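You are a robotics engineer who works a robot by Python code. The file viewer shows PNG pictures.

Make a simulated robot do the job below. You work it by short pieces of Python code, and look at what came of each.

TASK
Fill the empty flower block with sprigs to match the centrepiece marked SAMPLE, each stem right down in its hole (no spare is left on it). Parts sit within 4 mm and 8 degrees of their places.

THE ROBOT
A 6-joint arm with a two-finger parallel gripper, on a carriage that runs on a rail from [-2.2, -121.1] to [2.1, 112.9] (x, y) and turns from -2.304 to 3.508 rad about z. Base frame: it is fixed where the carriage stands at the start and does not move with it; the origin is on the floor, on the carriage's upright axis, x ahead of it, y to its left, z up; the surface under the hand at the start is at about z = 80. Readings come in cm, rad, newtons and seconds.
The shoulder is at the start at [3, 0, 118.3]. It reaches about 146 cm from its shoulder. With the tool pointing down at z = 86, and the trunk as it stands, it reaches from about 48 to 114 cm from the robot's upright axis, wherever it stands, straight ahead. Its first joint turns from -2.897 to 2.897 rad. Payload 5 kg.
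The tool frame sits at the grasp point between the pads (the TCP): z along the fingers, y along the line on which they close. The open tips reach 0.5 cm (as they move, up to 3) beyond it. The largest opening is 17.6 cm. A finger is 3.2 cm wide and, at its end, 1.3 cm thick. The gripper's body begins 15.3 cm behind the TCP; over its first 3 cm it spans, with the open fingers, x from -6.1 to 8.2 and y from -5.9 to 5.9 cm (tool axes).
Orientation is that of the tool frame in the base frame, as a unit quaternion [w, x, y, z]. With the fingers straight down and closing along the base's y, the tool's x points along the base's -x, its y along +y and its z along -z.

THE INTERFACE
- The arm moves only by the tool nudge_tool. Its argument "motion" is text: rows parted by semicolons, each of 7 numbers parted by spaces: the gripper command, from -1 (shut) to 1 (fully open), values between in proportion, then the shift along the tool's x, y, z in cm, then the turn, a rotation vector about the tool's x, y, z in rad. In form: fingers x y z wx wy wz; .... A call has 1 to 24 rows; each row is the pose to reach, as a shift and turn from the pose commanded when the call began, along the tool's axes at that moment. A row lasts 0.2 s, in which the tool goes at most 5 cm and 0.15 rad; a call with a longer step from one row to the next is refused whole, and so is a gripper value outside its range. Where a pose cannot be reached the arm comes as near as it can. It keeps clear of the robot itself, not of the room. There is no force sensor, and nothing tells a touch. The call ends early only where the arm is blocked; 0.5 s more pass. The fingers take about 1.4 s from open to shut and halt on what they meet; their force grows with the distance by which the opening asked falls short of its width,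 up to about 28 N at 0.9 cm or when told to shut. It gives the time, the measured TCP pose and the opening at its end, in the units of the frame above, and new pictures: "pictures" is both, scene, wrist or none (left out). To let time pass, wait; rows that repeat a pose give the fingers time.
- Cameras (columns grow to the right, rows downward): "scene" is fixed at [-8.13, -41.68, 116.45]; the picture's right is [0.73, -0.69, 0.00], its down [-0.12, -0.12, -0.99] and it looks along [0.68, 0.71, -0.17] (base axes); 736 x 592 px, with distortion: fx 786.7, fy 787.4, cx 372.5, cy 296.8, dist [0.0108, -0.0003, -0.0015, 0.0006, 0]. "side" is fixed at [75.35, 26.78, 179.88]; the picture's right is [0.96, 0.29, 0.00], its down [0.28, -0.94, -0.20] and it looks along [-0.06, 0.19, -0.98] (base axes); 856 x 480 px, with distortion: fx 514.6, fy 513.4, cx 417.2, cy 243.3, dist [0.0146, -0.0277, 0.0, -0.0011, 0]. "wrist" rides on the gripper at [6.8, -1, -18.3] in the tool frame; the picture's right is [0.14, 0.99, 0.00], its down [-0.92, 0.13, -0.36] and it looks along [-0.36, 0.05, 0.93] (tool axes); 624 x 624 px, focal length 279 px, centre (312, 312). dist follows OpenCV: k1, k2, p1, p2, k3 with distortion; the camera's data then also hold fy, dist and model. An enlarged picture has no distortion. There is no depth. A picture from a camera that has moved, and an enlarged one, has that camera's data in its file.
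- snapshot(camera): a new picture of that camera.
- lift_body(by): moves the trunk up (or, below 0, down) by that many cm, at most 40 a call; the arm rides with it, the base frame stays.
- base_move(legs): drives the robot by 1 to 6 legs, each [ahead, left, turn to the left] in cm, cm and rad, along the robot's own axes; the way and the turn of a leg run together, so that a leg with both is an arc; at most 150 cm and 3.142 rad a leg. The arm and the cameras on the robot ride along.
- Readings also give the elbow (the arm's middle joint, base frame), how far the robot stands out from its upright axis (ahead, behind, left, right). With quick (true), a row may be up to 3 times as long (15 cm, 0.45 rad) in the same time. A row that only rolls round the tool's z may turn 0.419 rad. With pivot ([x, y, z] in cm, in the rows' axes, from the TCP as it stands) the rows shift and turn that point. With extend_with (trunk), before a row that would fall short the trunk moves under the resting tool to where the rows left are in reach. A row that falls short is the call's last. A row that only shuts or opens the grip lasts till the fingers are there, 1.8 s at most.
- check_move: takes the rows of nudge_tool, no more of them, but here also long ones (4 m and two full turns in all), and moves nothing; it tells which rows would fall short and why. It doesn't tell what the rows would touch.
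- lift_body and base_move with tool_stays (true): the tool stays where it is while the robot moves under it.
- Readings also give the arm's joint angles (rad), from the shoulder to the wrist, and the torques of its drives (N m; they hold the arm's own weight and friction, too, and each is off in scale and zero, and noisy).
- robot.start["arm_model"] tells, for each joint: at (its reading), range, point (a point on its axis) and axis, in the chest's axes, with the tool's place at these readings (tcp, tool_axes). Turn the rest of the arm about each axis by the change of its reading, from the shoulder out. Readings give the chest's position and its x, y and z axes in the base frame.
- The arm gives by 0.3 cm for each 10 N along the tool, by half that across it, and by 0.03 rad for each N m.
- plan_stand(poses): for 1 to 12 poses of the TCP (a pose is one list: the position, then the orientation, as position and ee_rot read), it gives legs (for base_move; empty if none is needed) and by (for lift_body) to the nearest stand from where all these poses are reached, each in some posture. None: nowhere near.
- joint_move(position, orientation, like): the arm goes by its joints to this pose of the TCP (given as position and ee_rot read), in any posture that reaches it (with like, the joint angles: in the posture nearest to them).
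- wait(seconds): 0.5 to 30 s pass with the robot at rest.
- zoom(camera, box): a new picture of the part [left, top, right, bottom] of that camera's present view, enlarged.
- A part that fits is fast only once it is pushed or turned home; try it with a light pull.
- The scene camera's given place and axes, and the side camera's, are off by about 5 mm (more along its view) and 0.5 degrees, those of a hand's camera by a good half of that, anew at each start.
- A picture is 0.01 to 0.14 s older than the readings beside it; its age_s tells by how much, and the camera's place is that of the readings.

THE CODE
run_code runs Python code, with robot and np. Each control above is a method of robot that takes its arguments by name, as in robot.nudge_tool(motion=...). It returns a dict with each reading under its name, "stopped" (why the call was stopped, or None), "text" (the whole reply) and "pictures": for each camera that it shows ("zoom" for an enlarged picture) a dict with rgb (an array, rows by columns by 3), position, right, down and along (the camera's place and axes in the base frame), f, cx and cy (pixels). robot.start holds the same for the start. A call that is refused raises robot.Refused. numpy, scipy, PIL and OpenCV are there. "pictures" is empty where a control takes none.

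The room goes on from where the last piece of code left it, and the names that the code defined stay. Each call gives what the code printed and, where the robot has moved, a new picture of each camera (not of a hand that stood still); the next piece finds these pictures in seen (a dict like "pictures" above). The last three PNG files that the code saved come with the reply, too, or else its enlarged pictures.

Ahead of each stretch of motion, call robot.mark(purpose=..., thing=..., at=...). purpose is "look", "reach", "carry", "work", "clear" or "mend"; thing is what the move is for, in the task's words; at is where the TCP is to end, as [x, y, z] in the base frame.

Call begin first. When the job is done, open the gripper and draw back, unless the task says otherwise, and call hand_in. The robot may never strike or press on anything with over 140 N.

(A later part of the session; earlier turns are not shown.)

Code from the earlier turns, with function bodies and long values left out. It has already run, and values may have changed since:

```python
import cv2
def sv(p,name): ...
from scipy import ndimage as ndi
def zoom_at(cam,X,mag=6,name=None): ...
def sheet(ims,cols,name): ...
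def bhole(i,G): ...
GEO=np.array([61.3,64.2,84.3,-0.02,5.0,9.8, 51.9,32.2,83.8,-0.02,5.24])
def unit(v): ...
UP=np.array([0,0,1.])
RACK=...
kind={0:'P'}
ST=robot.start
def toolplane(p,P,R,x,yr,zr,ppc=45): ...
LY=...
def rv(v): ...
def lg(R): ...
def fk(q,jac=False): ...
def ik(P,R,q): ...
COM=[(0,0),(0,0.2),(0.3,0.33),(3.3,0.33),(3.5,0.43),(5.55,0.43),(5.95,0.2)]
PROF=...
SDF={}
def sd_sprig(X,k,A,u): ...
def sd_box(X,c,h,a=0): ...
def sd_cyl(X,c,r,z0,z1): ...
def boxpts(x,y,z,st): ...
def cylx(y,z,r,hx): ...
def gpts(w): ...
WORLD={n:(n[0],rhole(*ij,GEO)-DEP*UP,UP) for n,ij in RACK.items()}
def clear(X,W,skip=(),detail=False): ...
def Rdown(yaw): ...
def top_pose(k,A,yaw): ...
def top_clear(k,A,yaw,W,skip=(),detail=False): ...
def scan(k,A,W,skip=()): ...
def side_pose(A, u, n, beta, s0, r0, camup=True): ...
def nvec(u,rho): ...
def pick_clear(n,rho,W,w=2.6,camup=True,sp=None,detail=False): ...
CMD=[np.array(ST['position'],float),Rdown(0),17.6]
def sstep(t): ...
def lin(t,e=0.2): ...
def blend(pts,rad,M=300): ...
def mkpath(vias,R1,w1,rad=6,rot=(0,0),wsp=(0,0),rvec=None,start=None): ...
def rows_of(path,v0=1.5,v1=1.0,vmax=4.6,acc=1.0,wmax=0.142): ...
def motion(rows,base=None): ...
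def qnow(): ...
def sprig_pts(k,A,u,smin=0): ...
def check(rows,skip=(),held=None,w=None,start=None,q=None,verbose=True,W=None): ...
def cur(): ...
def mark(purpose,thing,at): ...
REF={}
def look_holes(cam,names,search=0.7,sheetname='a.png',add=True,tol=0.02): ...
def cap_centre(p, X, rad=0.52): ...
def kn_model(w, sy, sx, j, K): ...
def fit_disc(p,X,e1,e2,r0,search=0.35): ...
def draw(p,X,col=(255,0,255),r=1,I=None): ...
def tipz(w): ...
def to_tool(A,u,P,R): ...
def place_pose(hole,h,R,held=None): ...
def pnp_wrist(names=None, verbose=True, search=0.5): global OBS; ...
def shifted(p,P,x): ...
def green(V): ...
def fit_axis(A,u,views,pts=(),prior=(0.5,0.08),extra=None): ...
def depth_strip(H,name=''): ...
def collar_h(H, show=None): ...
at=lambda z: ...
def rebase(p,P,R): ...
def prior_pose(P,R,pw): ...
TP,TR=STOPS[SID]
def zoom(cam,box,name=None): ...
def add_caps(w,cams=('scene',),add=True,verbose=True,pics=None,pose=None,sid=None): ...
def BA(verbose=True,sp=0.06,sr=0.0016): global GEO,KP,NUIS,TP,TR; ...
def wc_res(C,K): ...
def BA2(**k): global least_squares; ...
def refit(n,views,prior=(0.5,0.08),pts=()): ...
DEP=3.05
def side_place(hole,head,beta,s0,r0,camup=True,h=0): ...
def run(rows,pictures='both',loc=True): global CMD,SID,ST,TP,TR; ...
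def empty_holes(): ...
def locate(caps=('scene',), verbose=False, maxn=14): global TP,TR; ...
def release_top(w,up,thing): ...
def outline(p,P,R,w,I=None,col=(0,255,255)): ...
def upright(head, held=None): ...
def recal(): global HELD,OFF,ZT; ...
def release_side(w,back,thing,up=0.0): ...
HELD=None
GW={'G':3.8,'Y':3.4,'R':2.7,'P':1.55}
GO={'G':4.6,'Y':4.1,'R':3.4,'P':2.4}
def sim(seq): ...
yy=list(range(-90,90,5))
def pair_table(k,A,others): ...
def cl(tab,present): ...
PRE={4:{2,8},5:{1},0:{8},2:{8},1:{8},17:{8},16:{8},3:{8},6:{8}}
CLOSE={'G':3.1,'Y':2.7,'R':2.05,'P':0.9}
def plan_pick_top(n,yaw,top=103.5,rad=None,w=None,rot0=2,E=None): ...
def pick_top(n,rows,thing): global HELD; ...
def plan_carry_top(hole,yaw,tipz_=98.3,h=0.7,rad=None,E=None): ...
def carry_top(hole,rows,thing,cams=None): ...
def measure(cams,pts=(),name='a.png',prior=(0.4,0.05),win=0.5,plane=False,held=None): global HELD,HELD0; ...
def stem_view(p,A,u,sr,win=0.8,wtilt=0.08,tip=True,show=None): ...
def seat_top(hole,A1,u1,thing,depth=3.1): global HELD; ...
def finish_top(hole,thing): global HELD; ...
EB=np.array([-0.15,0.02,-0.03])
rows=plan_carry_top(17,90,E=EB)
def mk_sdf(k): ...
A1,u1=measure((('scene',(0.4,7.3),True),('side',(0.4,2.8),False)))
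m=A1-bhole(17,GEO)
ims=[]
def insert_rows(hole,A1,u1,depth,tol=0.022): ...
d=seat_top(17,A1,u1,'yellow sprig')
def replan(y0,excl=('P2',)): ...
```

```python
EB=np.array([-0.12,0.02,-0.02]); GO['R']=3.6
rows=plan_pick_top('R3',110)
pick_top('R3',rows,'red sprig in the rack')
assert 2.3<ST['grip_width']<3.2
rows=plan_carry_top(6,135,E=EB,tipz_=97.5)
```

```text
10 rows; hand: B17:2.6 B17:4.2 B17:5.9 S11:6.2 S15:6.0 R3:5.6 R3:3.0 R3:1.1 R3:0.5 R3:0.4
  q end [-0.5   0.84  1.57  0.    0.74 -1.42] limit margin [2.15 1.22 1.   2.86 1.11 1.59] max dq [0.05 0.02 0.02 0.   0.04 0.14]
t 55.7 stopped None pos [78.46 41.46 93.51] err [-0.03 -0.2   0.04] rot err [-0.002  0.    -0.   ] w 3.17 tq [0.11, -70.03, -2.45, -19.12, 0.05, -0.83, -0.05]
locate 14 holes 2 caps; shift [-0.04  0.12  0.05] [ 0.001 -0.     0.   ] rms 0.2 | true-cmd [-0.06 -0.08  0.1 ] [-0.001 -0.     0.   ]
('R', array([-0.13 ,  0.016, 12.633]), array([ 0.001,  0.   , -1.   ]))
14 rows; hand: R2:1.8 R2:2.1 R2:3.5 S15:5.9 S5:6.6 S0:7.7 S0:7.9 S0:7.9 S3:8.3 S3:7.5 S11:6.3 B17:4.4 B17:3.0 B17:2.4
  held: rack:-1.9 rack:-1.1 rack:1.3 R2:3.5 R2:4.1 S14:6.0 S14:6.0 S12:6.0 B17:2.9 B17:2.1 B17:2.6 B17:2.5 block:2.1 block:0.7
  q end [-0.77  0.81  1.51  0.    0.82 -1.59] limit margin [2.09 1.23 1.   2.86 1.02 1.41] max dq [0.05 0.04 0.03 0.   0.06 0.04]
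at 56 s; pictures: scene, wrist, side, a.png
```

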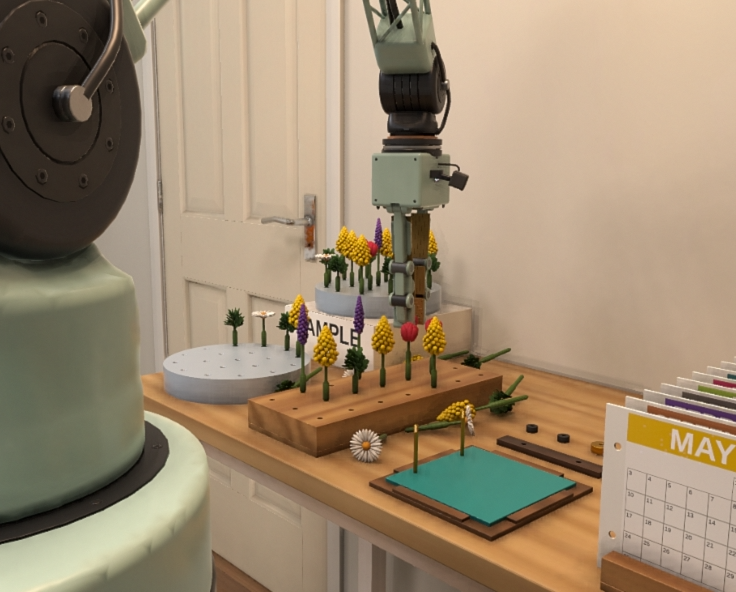

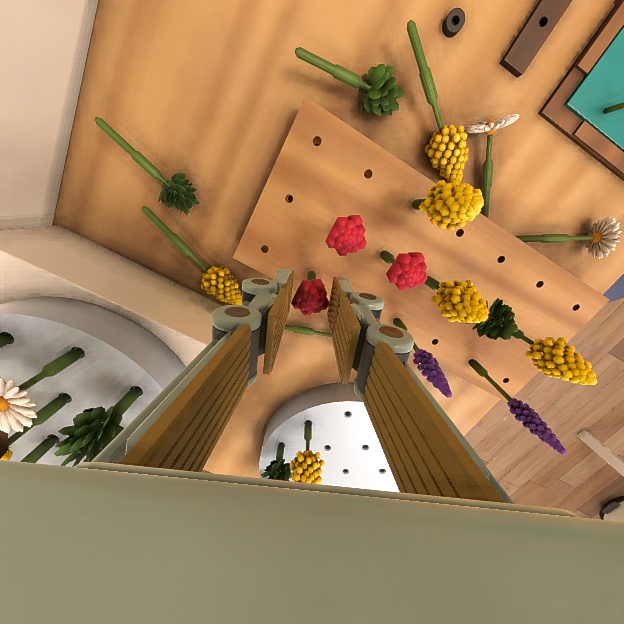

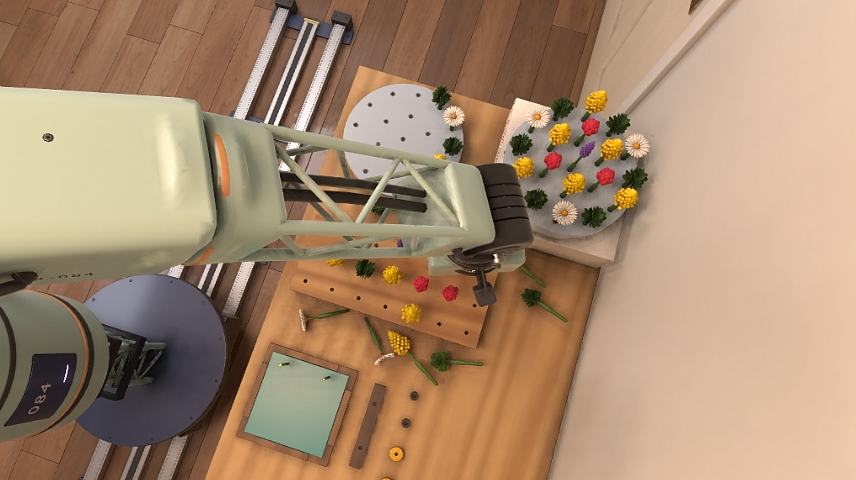

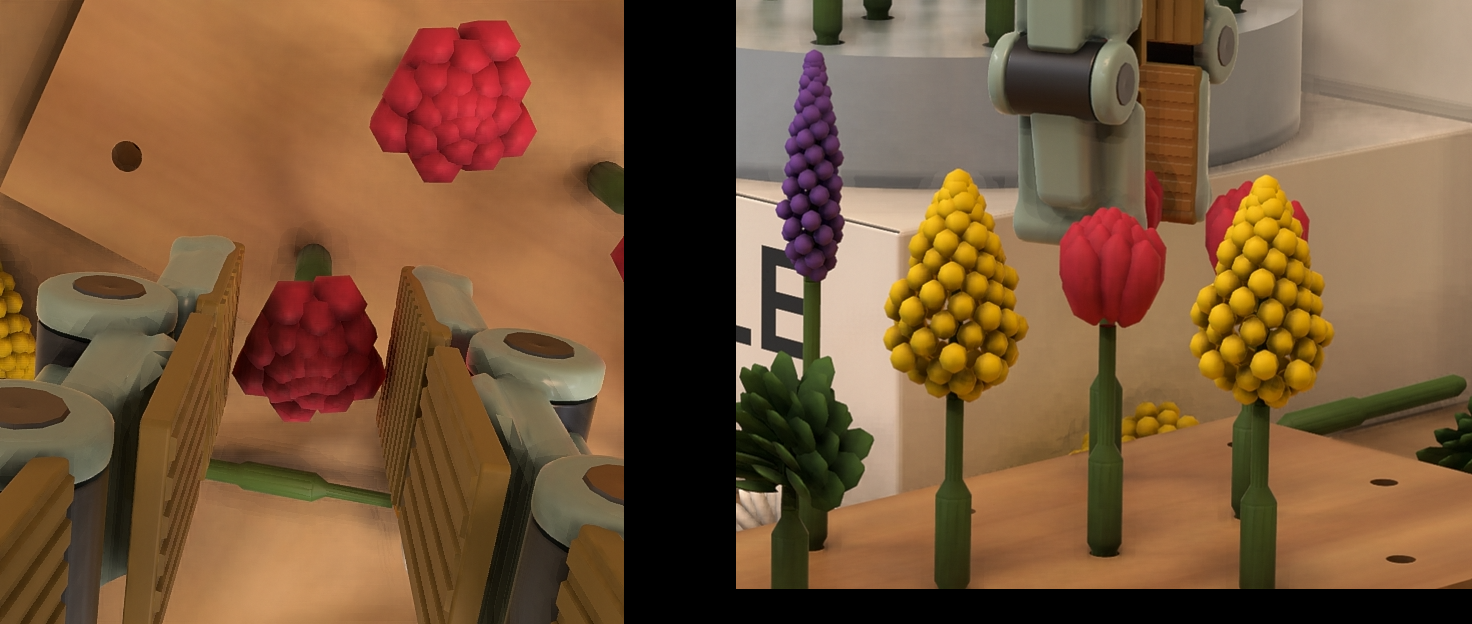

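```python
carry_top(6,rows,'red sprig')
H0=HELD
A1,u1=measure((('scene',(0.4,8.3),True),('wrist',(0.4,2.8),True),('side',(0.4,2.8),False))); m=A1-bhole(6,GEO); print('miss',m)
```

```text
t 59.0 stopped None pos [65.76 60.97 97.27] err [-0.12 -0.11 -0.08] rot err [-0.004  0.001 -0.   ] w 3.17 tq [-0.36, -70.27, -1.53, -20.08, -0.08, -0.82, -0.2]
locate 10 holes 0 caps; shift [-0.04  0.06 -0.  ] [-0.001  0.002 -0.   ] rms 0.12 | true-cmd [-0.16 -0.05 -0.08] [-0.005  0.003 -0.   ]
   scene off 0.03 slope -0.006 shift -0.01 tip -0.05 score 4.50
   wrist off 0.08 slope 0.028 shift 0.01 tip -0.77 score 2.34
   side off 0.08 slope -0.010 shift 0.01 tip None score 2.49
   fit resid [ 0.6 -0.3 -0.4  0.7 -1.7  1.9 -0.2  1.2 -1. ]
   tip [65.677 61.055 84.559] axis [0.001 0.016 1.   ] in hand (array([-0.066, -0.049, 12.714]), array([-0.008, -0.007, -1.   ]))
miss [ 0.021 -0.129  0.561]
at 59 s; pictures: scene, wrist, side, b.png, a.png
```

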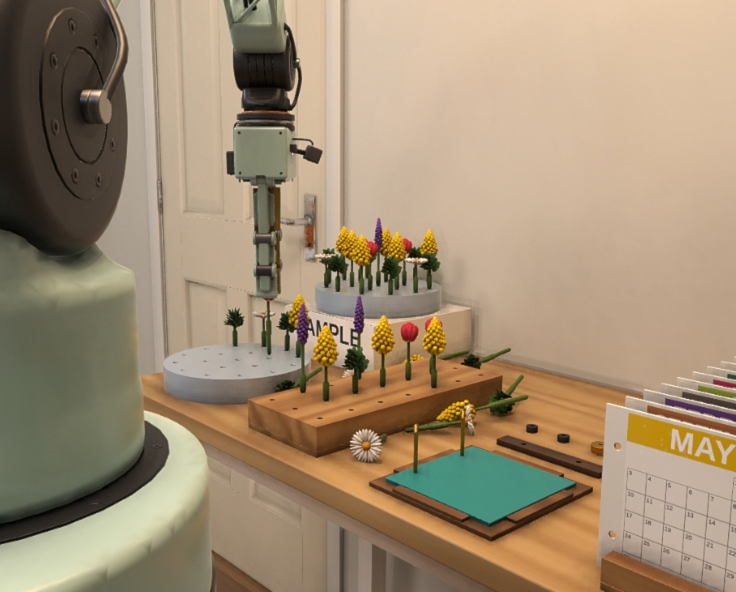

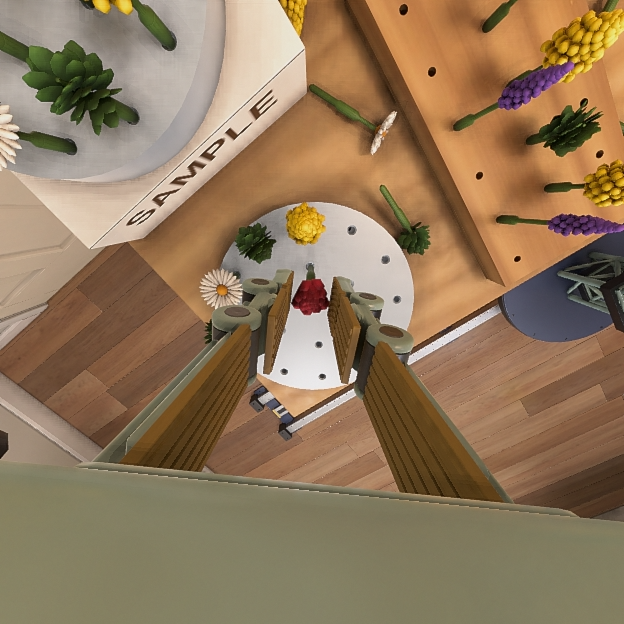

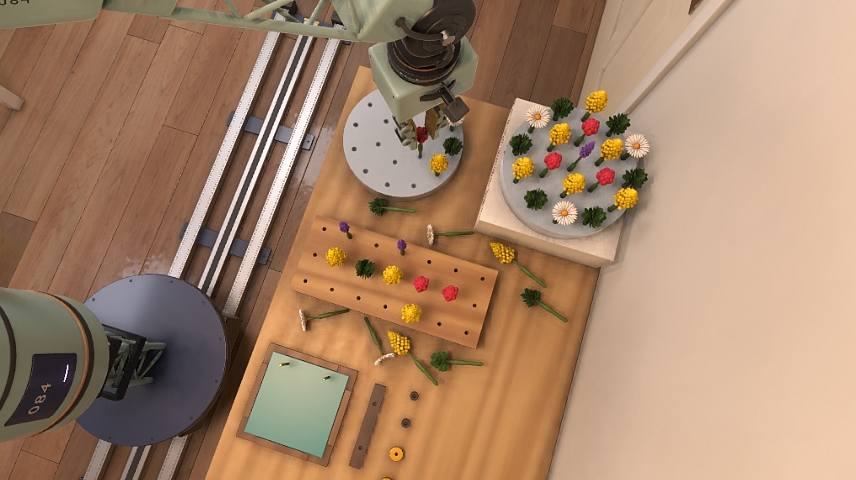

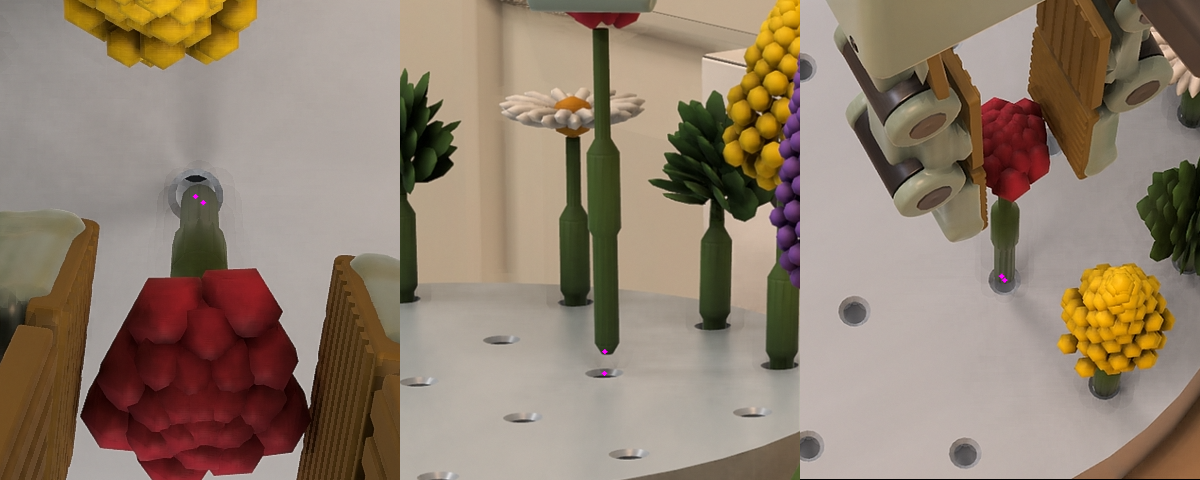

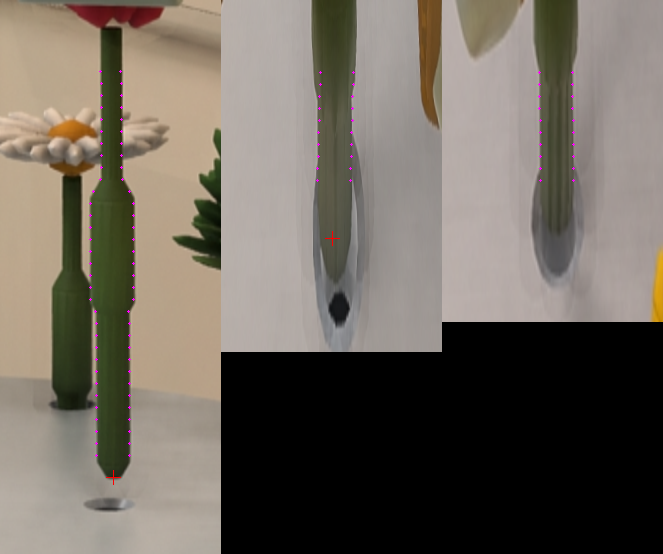

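```python
d=seat_top(6,A1,u1,'red sprig')
assert d<-2.75
finish_top(6,'red sprig')
rows=plan_pick_top('G3',160)
pick_top('G3',rows,'green sprig in the rack')
assert 3.2<ST['grip_width']<4.3
rows=plan_carry_top(16,65,E=EB)
```

```text
7 rows; hand: B17:2.4 B17:2.3 B17:2.1 B17:1.8 B17:1.4 B17:1.2 B17:1.2
  q end [-0.77  0.85  1.52  0.    0.77 -1.59] limit margin [2.09 1.21 1.04 2.86 1.19 1.42] max dq [0.   0.01 0.   0.   0.01 0.  ]
t 60.6 stopped None pos [65.7  60.87 93.73] err [-0.15 -0.32  0.04] rot err [ 0.003 -0.002 -0.   ] w 3.11 tq [-1.03, -72.85, -2.52, -18.16, -0.07, -0.78, -0.16]
held depth (array([ 0.011,  0.002, -2.884]), np.float64(0.156))
t 62.1 stopped None pos [65.94 61.09 96.59] err [ 0.1 -0.1 -0.1] rot err [ 0.002 -0.002 -0.   ] w 3.96 tq [-0.75, -73.0, -1.26, -20.03, 0.07, -0.79, -0.12]
depth (array([ 0.018,  0.005, -3.058]), np.float64(0.157))
12 rows; hand: B6:2.5 B17:3.7 B17:5.0 S11:6.1 P2:5.9 P1:4.9 P2:3.1 P2:2.7 P2:1.8 G3:0.9 G3:0.4 G3:0.4
  q end [-0.55  0.72  1.98  0.    0.44 -2.24] limit margin [2.09 1.24 0.58 2.86 1.15 0.76] max dq [0.04 0.05 0.08 0.   0.07 0.13]
t 66.0 stopped None pos [63.   36.6  90.25] err [ 0.19 -0.14 -0.07] rot err [ 0.003 -0.001 -0.   ] w 3.88 tq [-0.3, -60.16, -4.27, -14.47, -0.46, -1.04, -0.26]
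locate 14 holes 1 caps; shift [-0.12  0.06  0.05] [-0.     0.001 -0.   ] rms 0.22 | true-cmd [ 0.07 -0.08 -0.02] [ 0.003  0.001 -0.001]
('G', array([-0.198, -0.002,  9.37 ]), array([-0.002, -0.003, -1.   ]))
20 rows; hand: Y3:1.3 Y3:1.3 Y3:1.6 Y3:2.9 P2:4.1 S13:6.4 S13:6.8 S13:7.3 S13:7.5 S13:7.6 S13:7.6 S13:7.6 S13:7.5 S13:7.3 S13:7.0 S11:6.3 B17:4.3 B17:2.9 B17:2.0 B17:1.6
  held: rack:-2.0 rack:-1.0 rack:1.3 Y1:2.9 Y1:3.3 Y3:4.4 Y3:5.2 P2:4.6 P2:4.2 P2:4.2 P2:4.7 P2:5.7 P2:7.0 P1:7.8 B17:7.1 B17:4.7 B17:2.9 B17:2.8 B17:2.0 block:0.7
  q end [-0.72  0.8   1.63  0.    0.71 -0.42] limit margin [2.15 1.26 0.58 2.86 1.15 0.75] max dq [0.02 0.04 0.03 0.01 0.06 0.16]
at 66 s; pictures: scene, wrist, side, b.png, a.png
```

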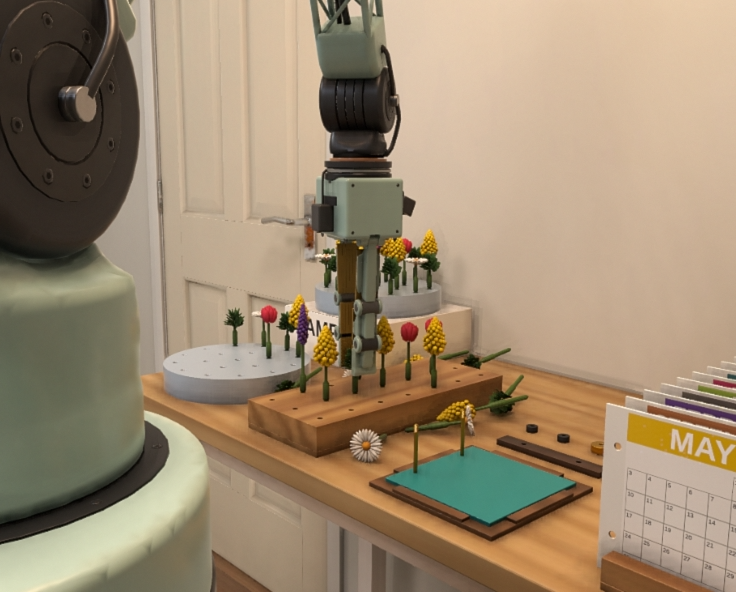

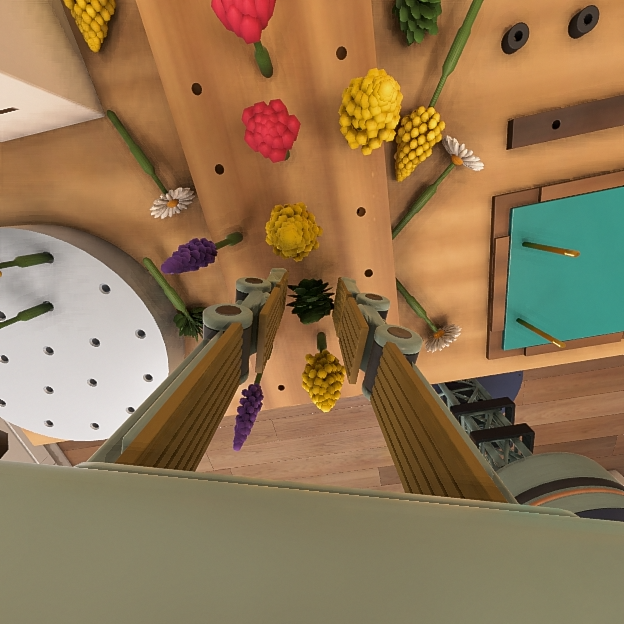

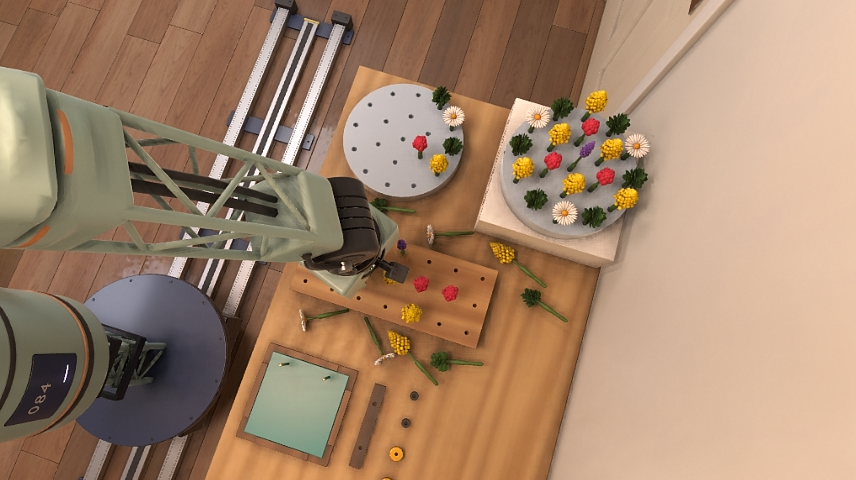

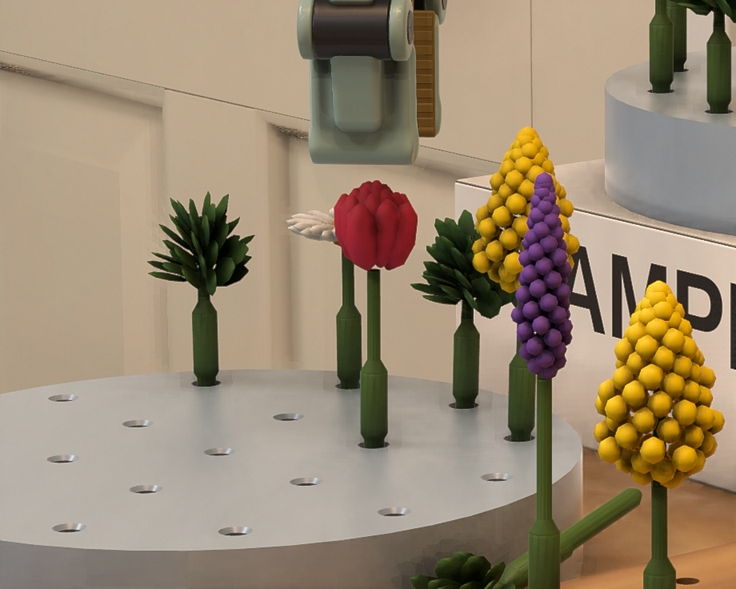

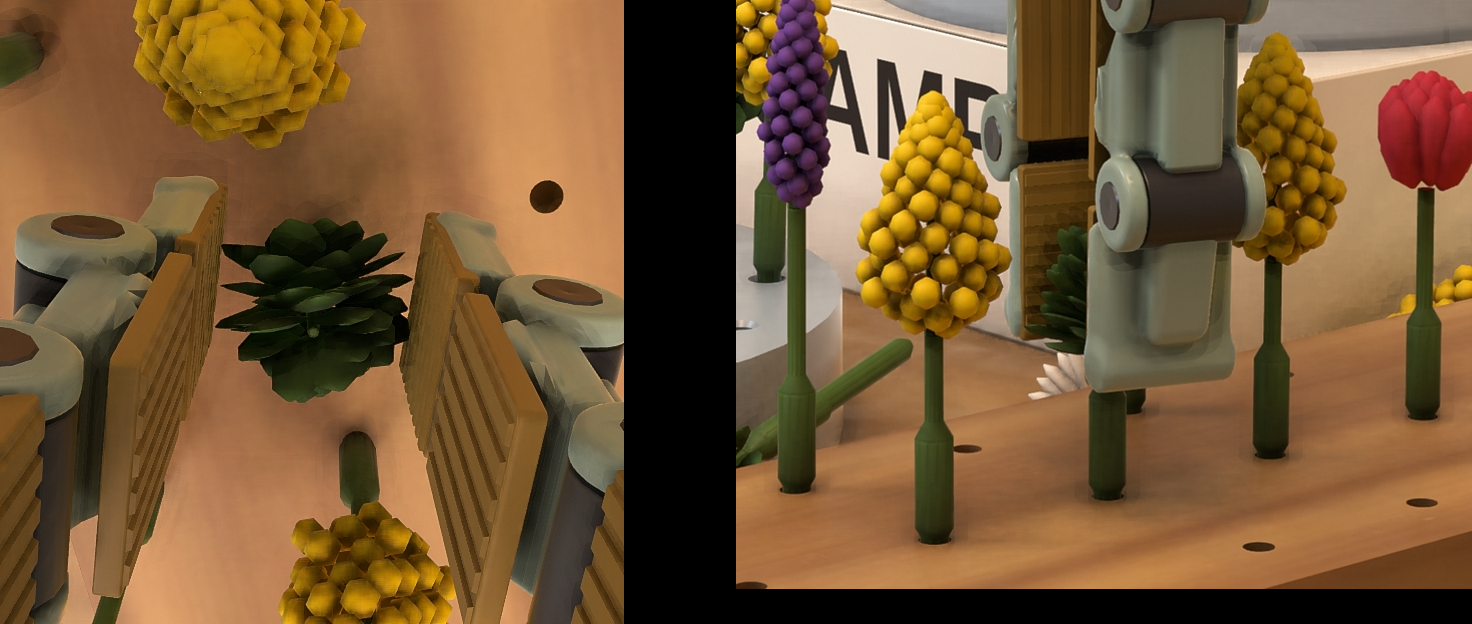

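```python
EB=np.array([-0.07,-0.03,-0.02])
carry_top(16,rows,'green sprig')
H0=HELD
A1,u1=measure((('scene',(0.4,5.4),True),('side',(0.4,2.6),False))); m=A1-bhole(16,GEO); print('miss',m)
```

```text
t 70.5 stopped None pos [66.06 54.86 94.08] err [-0.1  -0.14 -0.01] rot err [-0.001 -0.001  0.001] w 3.88 tq [-0.48, -68.14, -2.51, -18.49, -0.12, -0.91, -0.38]
locate 12 holes 4 caps; shift [-0.01  0.02 -0.02] [ 0.    -0.    -0.001] rms 0.24 | true-cmd [-0.1  -0.12 -0.03] [-0.001 -0.001  0.001]
   scene off -0.03 slope -0.001 shift -0.06 tip -0.01 score 3.78
   side off 0.05 slope -0.021 shift 0.02 tip None score 0.73
   fit resid [ 0.   0.   0.  -0.1  0.1  0.2]
   tip [66.189 55.154 84.645] axis [-0.012 -0.015  1.   ] in hand (array([-0.313,  0.001,  9.413]), array([ 0.019,  0.003, -1.   ]))
miss [ 0.069 -0.039  0.647]
at 70 s; pictures: scene, wrist, side, b.png, a.png
```

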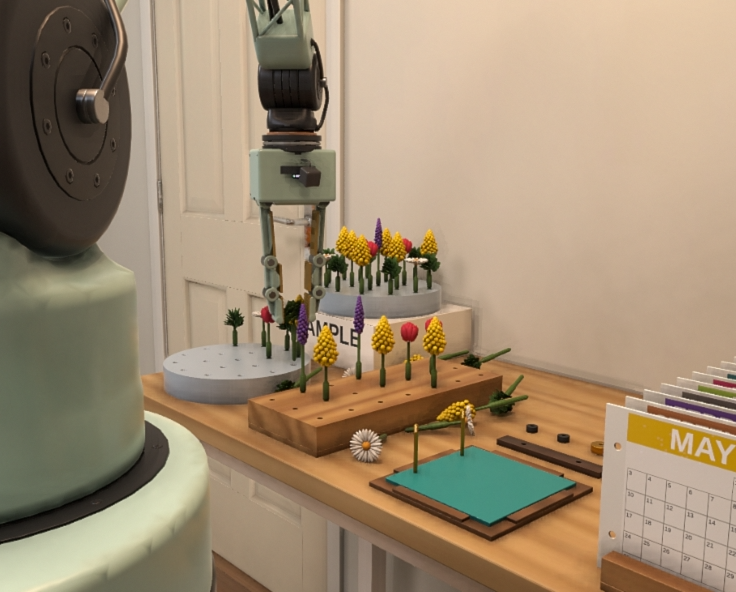

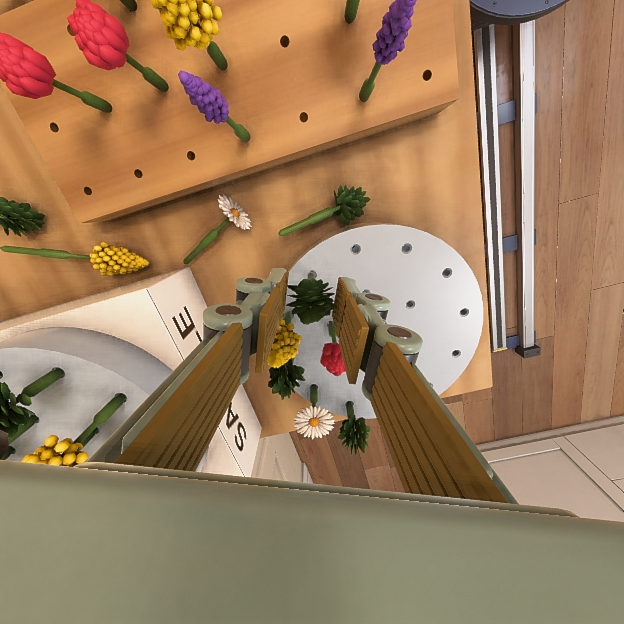

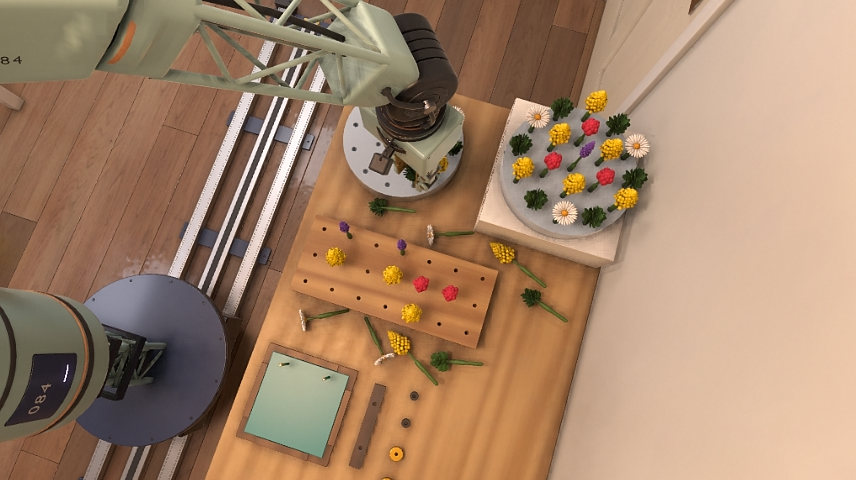

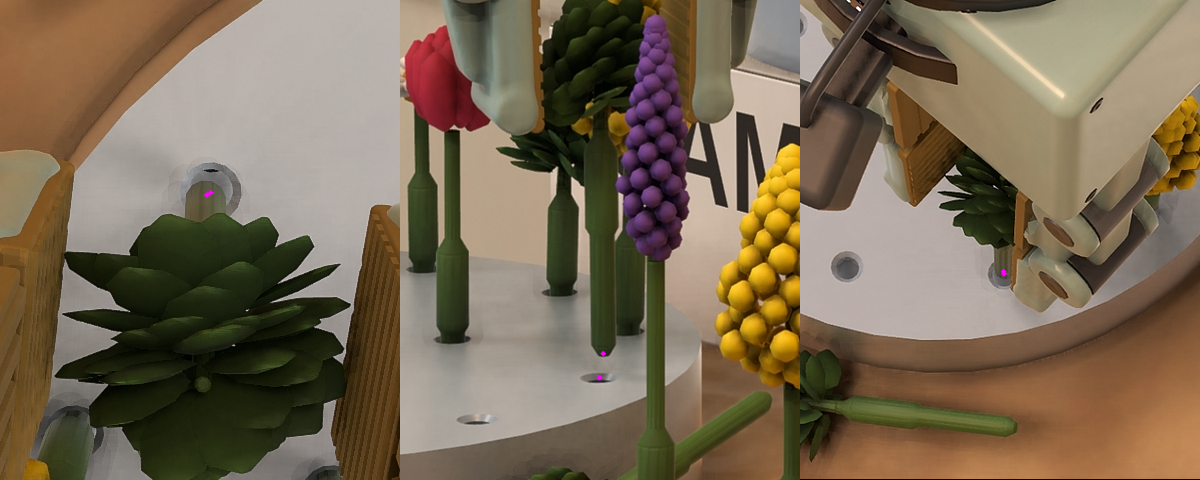

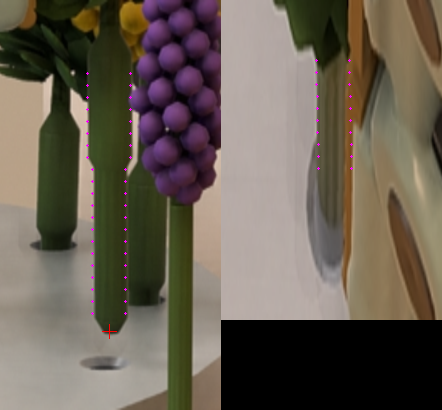

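```python
d=seat_top(16,A1+[0.02,0.04,0],unit(u1+UP),'green sprig')
assert d<-2.7
finish_top(16,'green sprig')
rows=plan_pick_top('Y1',60)
pick_top('Y1',rows,'yellow sprig in the rack')
assert 3.0<ST['grip_width']<4.1
rows=plan_carry_top(1,52,E=EB)
```

```text
7 rows; hand: B17:1.6 B17:1.5 B17:1.5 B17:1.5 B17:1.5 B17:1.5 B17:1.5
  q end [-0.72  0.84  1.65  0.    0.65 -0.42] limit margin [2.15 1.22 0.92 2.86 1.3  2.58] max dq [0.   0.01 0.   0.   0.01 0.  ]
t 72.3 stopped None pos [65.8  54.95 90.31] err [-0.26 -0.02 -0.04] rot err [-0.001 -0.003  0.002] w 3.88 tq [1.03, -70.56, -3.92, -16.66, -0.07, -0.98, -0.17]
held depth (array([-0.059, -0.001, -3.056]), np.float64(0.158))
t 73.6 stopped None pos [65.85 55.09 94.48] err [-0.2   0.12 -0.12] rot err [ 0.001 -0.004  0.001] w 4.77 tq [-0.98, -71.88, -3.13, -18.49, -0.07, -1.08, -0.2]
depth (array([-0.03 , -0.011, -3.098]), np.float64(0.154))
11 rows; hand: B17:2.2 B17:3.4 S11:5.9 P2:5.9 P1:4.5 P1:3.2 P1:2.0 Y1:2.0 Y1:0.9 Y1:0.5 Y1:0.4
  q end [-0.59  0.66  2.08  0.    0.41 -0.45] limit margin [2.14 1.27 0.49 2.86 1.22 2.55] max dq [0.03 0.05 0.1  0.   0.07 0.02]
t 76.8 stopped None pos [57.49 36.94 92.49] err [-0.08  0.06  0.18] rot err [ 0.     0.001 -0.   ] w 3.75 tq [0.3, -56.49, -2.04, -13.68, -0.2, -1.09, -0.25]
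locate 12 holes 4 caps; shift [ 0.02 -0.01 -0.06] [-0.001  0.     0.001] rms 0.27 | true-cmd [-0.07  0.05  0.12] [-0.001  0.001  0.001]
('Y', array([ 0.058, -0.036, 11.504]), array([ 0.001,  0.   , -1.   ]))
16 rows; hand: P1:2.1 P1:2.1 P1:2.2 P1:2.7 rack:16.9 rack:20.7 rack:22.6 S12:10.1 S13:8.5 S13:8.4 S13:8.1 S13:7.0 S11:6.0 B6:4.5 B6:2.7 B6:1.7
  held: rack:-1.9 rack:-1.1 rack:1.3 P1:3.4 P1:3.9 P1:2.1 P1:1.8 P1:5.1 P1:7.9 B6:6.4 B6:4.4 B6:3.6 B7:2.8 B7:2.3 block:2.1 block:0.7
  q end [-0.81  0.87  1.41  0.    0.86 -0.1 ] limit margin [2.05 1.19 0.49 2.86 1.02 2.55] max dq [0.04 0.06 0.1  0.   0.09 0.06]
at 77 s; pictures: scene, wrist, side, b.png, a.png
```

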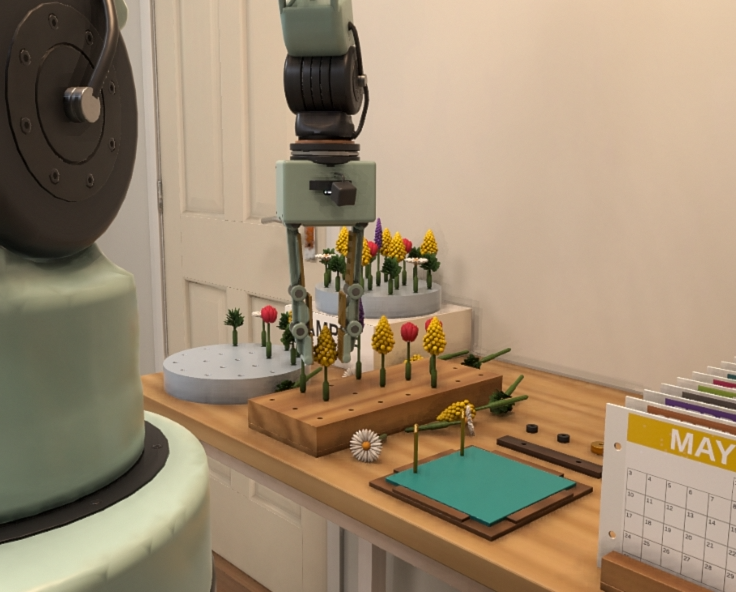

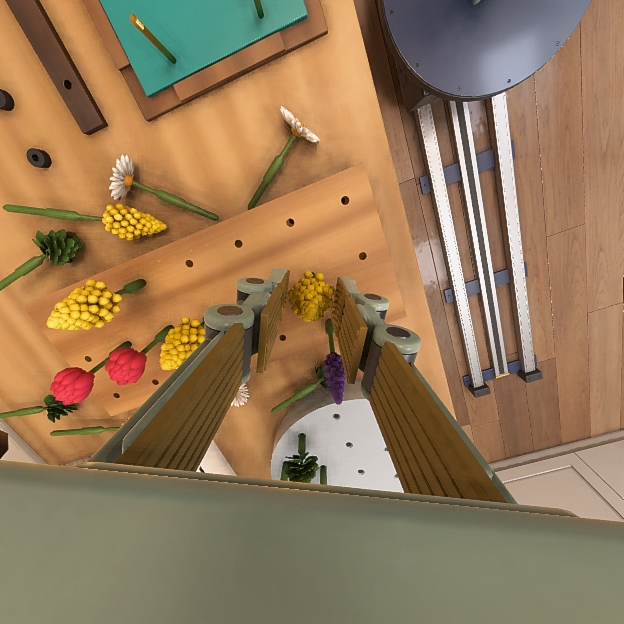

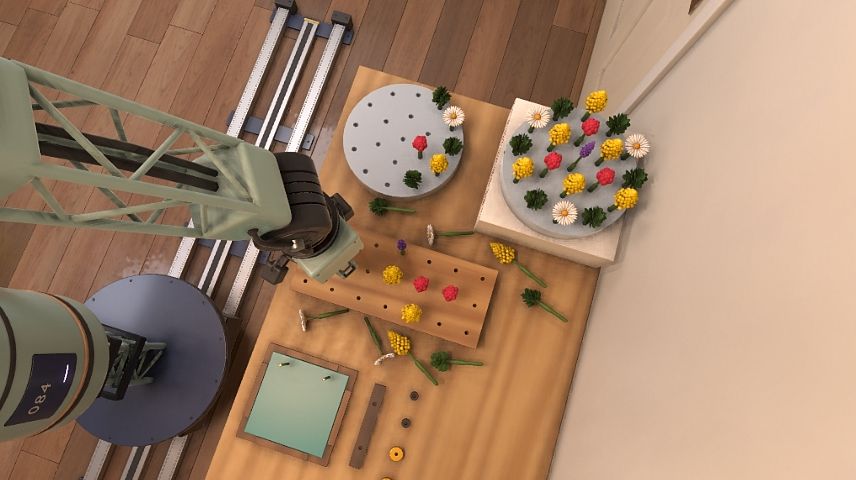

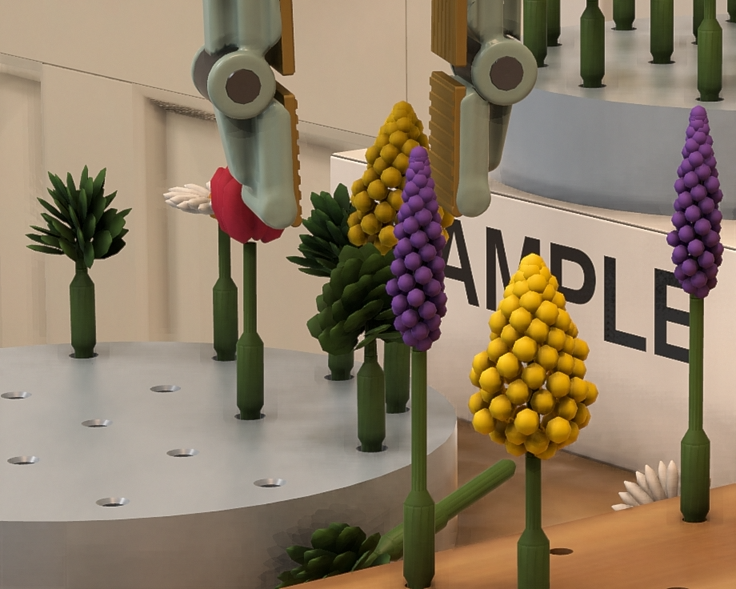

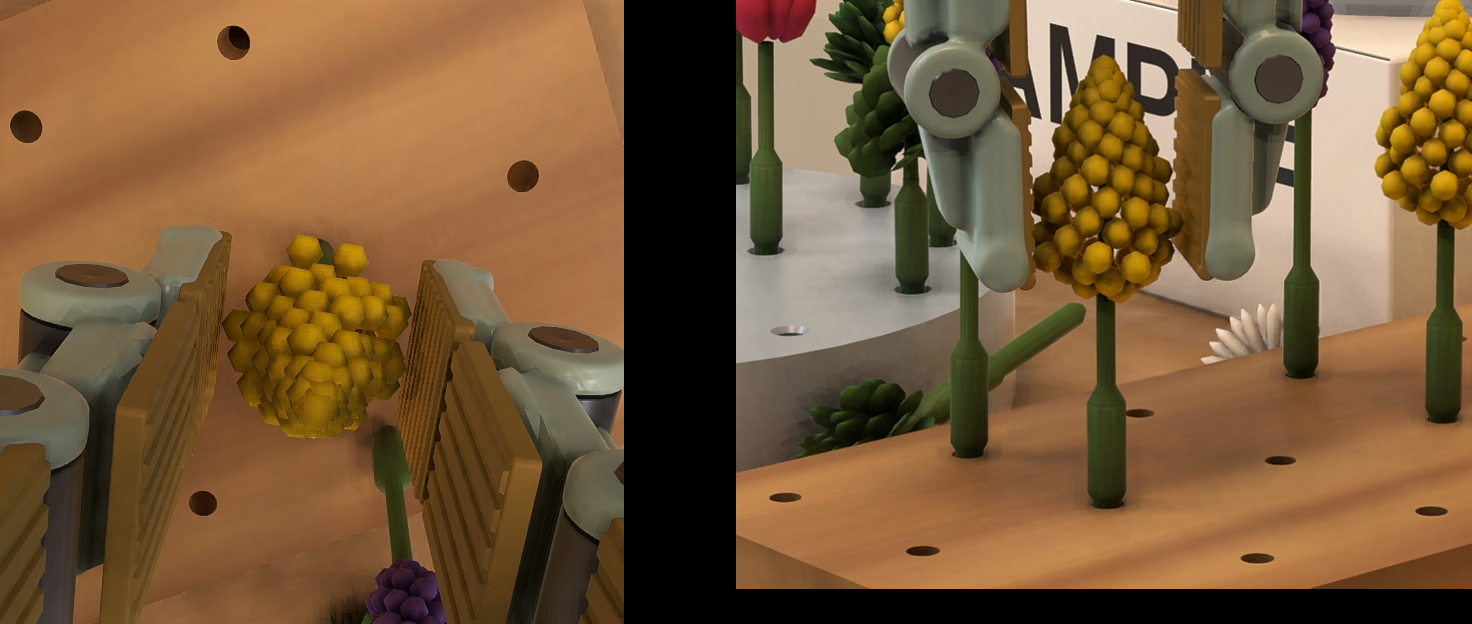

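```python
EB=np.array([-0.1,-0.02,-0.02])
carry_top(1,rows,'yellow sprig')
H0=HELD
A1,u1=measure((('scene',(0.4,7.3),True),('wrist',(0.2,2.0),True))); m=A1-bhole(1,GEO); print('miss',m)
```

```text
t 80.5 stopped None pos [65.75 66.47 96.23] err [-0.07  0.19  0.  ] rot err [-0.001  0.002  0.002] w 3.75 tq [-0.87, -75.84, -2.46, -21.12, -0.27, -0.87, -0.27]
locate 14 holes 4 caps; shift [ 0.01 -0.07 -0.08] [-0.001  0.001 -0.   ] rms 0.22 | true-cmd [-0.06  0.12 -0.08] [-0.001  0.003  0.001]
   scene off -0.01 slope -0.008 shift -0.03 tip -0.05 score 4.58
   wrist off 0.01 slope -0.000 shift -0.02 tip -0.29 score 2.54
   fit resid [-0.1  0.1  0.   0.3 -0.3  0.   0.1]
   tip [65.712 66.261 84.603] axis [-0.002  0.008  1.   ] in hand (array([ 0.109, -0.061, 11.542]), array([-0.003,  0.008, -1.   ]))
miss [-0.033  0.083  0.605]
at 80 s; pictures: scene, wrist, side, b.png, a.png
```

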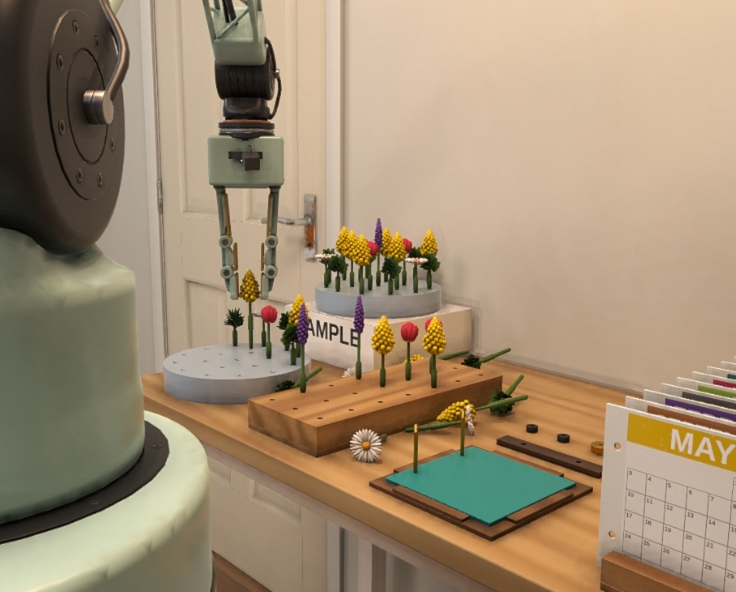

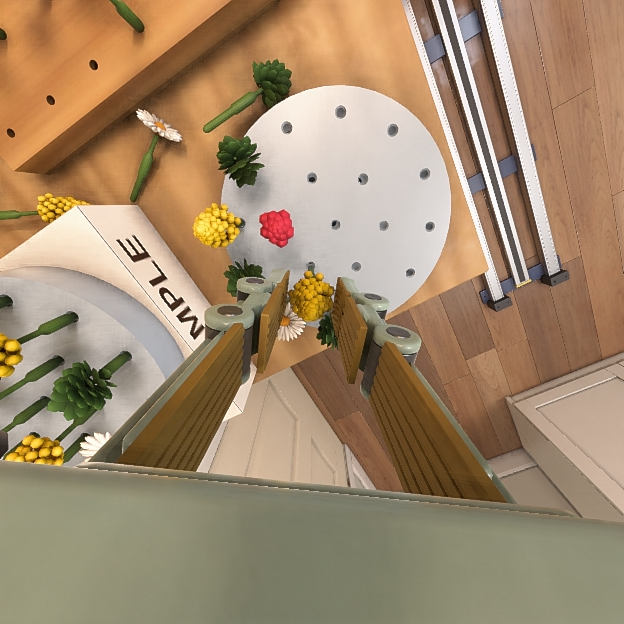

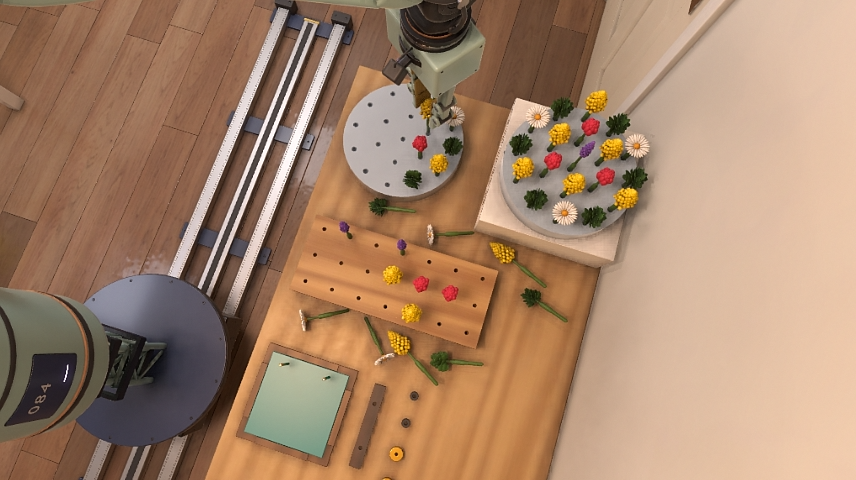

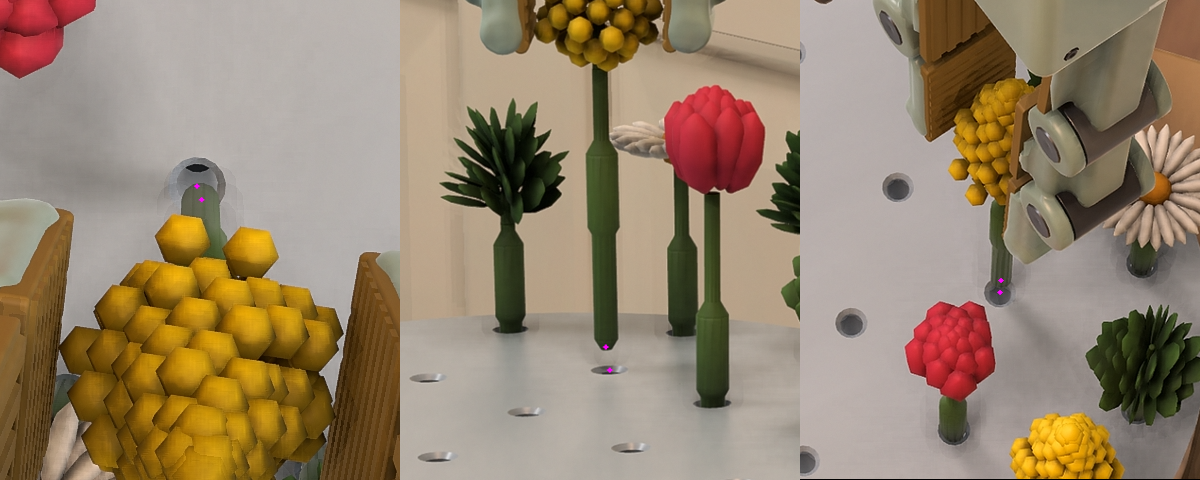

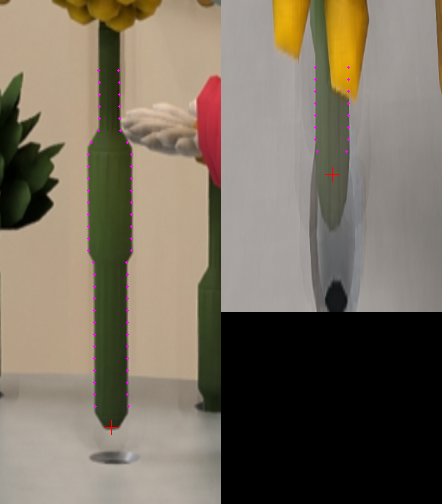

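```python
d=seat_top(1,A1,u1,'yellow sprig')
assert d<-2.7
finish_top(1,'yellow sprig')
rows=plan_pick_top('Y4',60)
pick_top('Y4',rows,'yellow sprig in the rack')
assert 3.0<ST['grip_width']<4.1
rows=plan_carry_top(5,5,E=EB)
```

```text
7 rows; hand: B6:1.6 B6:1.4 B6:1.3 B6:1.2 B7:0.9 B7:0.7 B7:0.6
  q end [-0.81  0.91  1.42  0.    0.82 -0.1 ] limit margin [2.05 1.15 1.15 2.86 1.14 2.91] max dq [0.   0.01 0.01 0.   0.01 0.  ]
t 82.2 stopped None pos [65.78 66.29 92.47] err [-0.09  0.06 -0.05] rot err [-0.     0.002  0.002] w 3.75 tq [-0.44, -75.98, -1.84, -20.03, -0.28, -1.11, -0.17]
held depth (array([-0.043, -0.009, -3.037]), np.float64(0.16))
t 83.7 stopped None pos [65.87 66.11 98.49] err [ 0.01 -0.12  0.13] rot err [0.    0.001 0.003] w 4.63 tq [-0.6, -73.56, -3.13, -20.73, -0.01, -0.88, -0.31]
depth (array([-0.08, -0.02, -3.07]), np.float64(0.16))
14 rows; hand: B1:2.7 B1:4.1 B17:5.5 B17:6.0 S11:6.2 P2:5.6 P2:4.1 P2:3.9 P2:4.2 Y4:3.5 Y4:1.9 Y4:0.9 Y4:0.4 Y4:0.4
  q end [-0.42  0.75  1.82  0.    0.57 -0.63] limit margin [2.05 1.21 0.75 2.86 1.09 2.37] max dq [0.05 0.03 0.06 0.   0.05 0.07]
t 88.0 stopped None pos [72.91 31.34 92.19] err [-0.18 -0.06 -0.12] rot err [-0.002  0.004 -0.002] w 3.79 tq [0.01, -63.75, -2.41, -15.83, -0.14, -0.93, -0.27]
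locate 14 holes 4 caps; shift [ 0.06 -0.03  0.03] [ 0.001 -0.001  0.001] rms 0.34 | true-cmd [-0.12 -0.09 -0.09] [-0.002  0.003 -0.001]
('Y', array([-0.101, -0.008, 11.297]), array([ 0.003,  0.002, -1.   ]))
16 rows; hand: R1:1.5 R1:1.5 R1:2.4 Y3:4.7 S15:6.3 S15:8.2 S5:8.3 S13:8.4 S3:8.4 S13:8.3 S13:8.0 S13:7.4 S12:6.3 B6:4.5 B6:2.9 B6:2.0
  held: rack:-1.9 rack:-0.9 rack:1.4 R1:3.4 R1:3.4 R1:4.3 P2:3.9 P2:1.7 P2:2.9 P2:6.9 B16:6.7 B6:4.4 B6:3.2 B6:3.1 block:2.1 block:0.7
  q end [-0.79  0.77  1.65  0.    0.72  0.7 ] limit margin [2.07 1.29 0.75 2.86 1.12 2.3 ] max dq [0.06 0.04 0.03 0.   0.07 0.2 ]
at 88 s; pictures: scene, wrist, side, b.png, a.png
```

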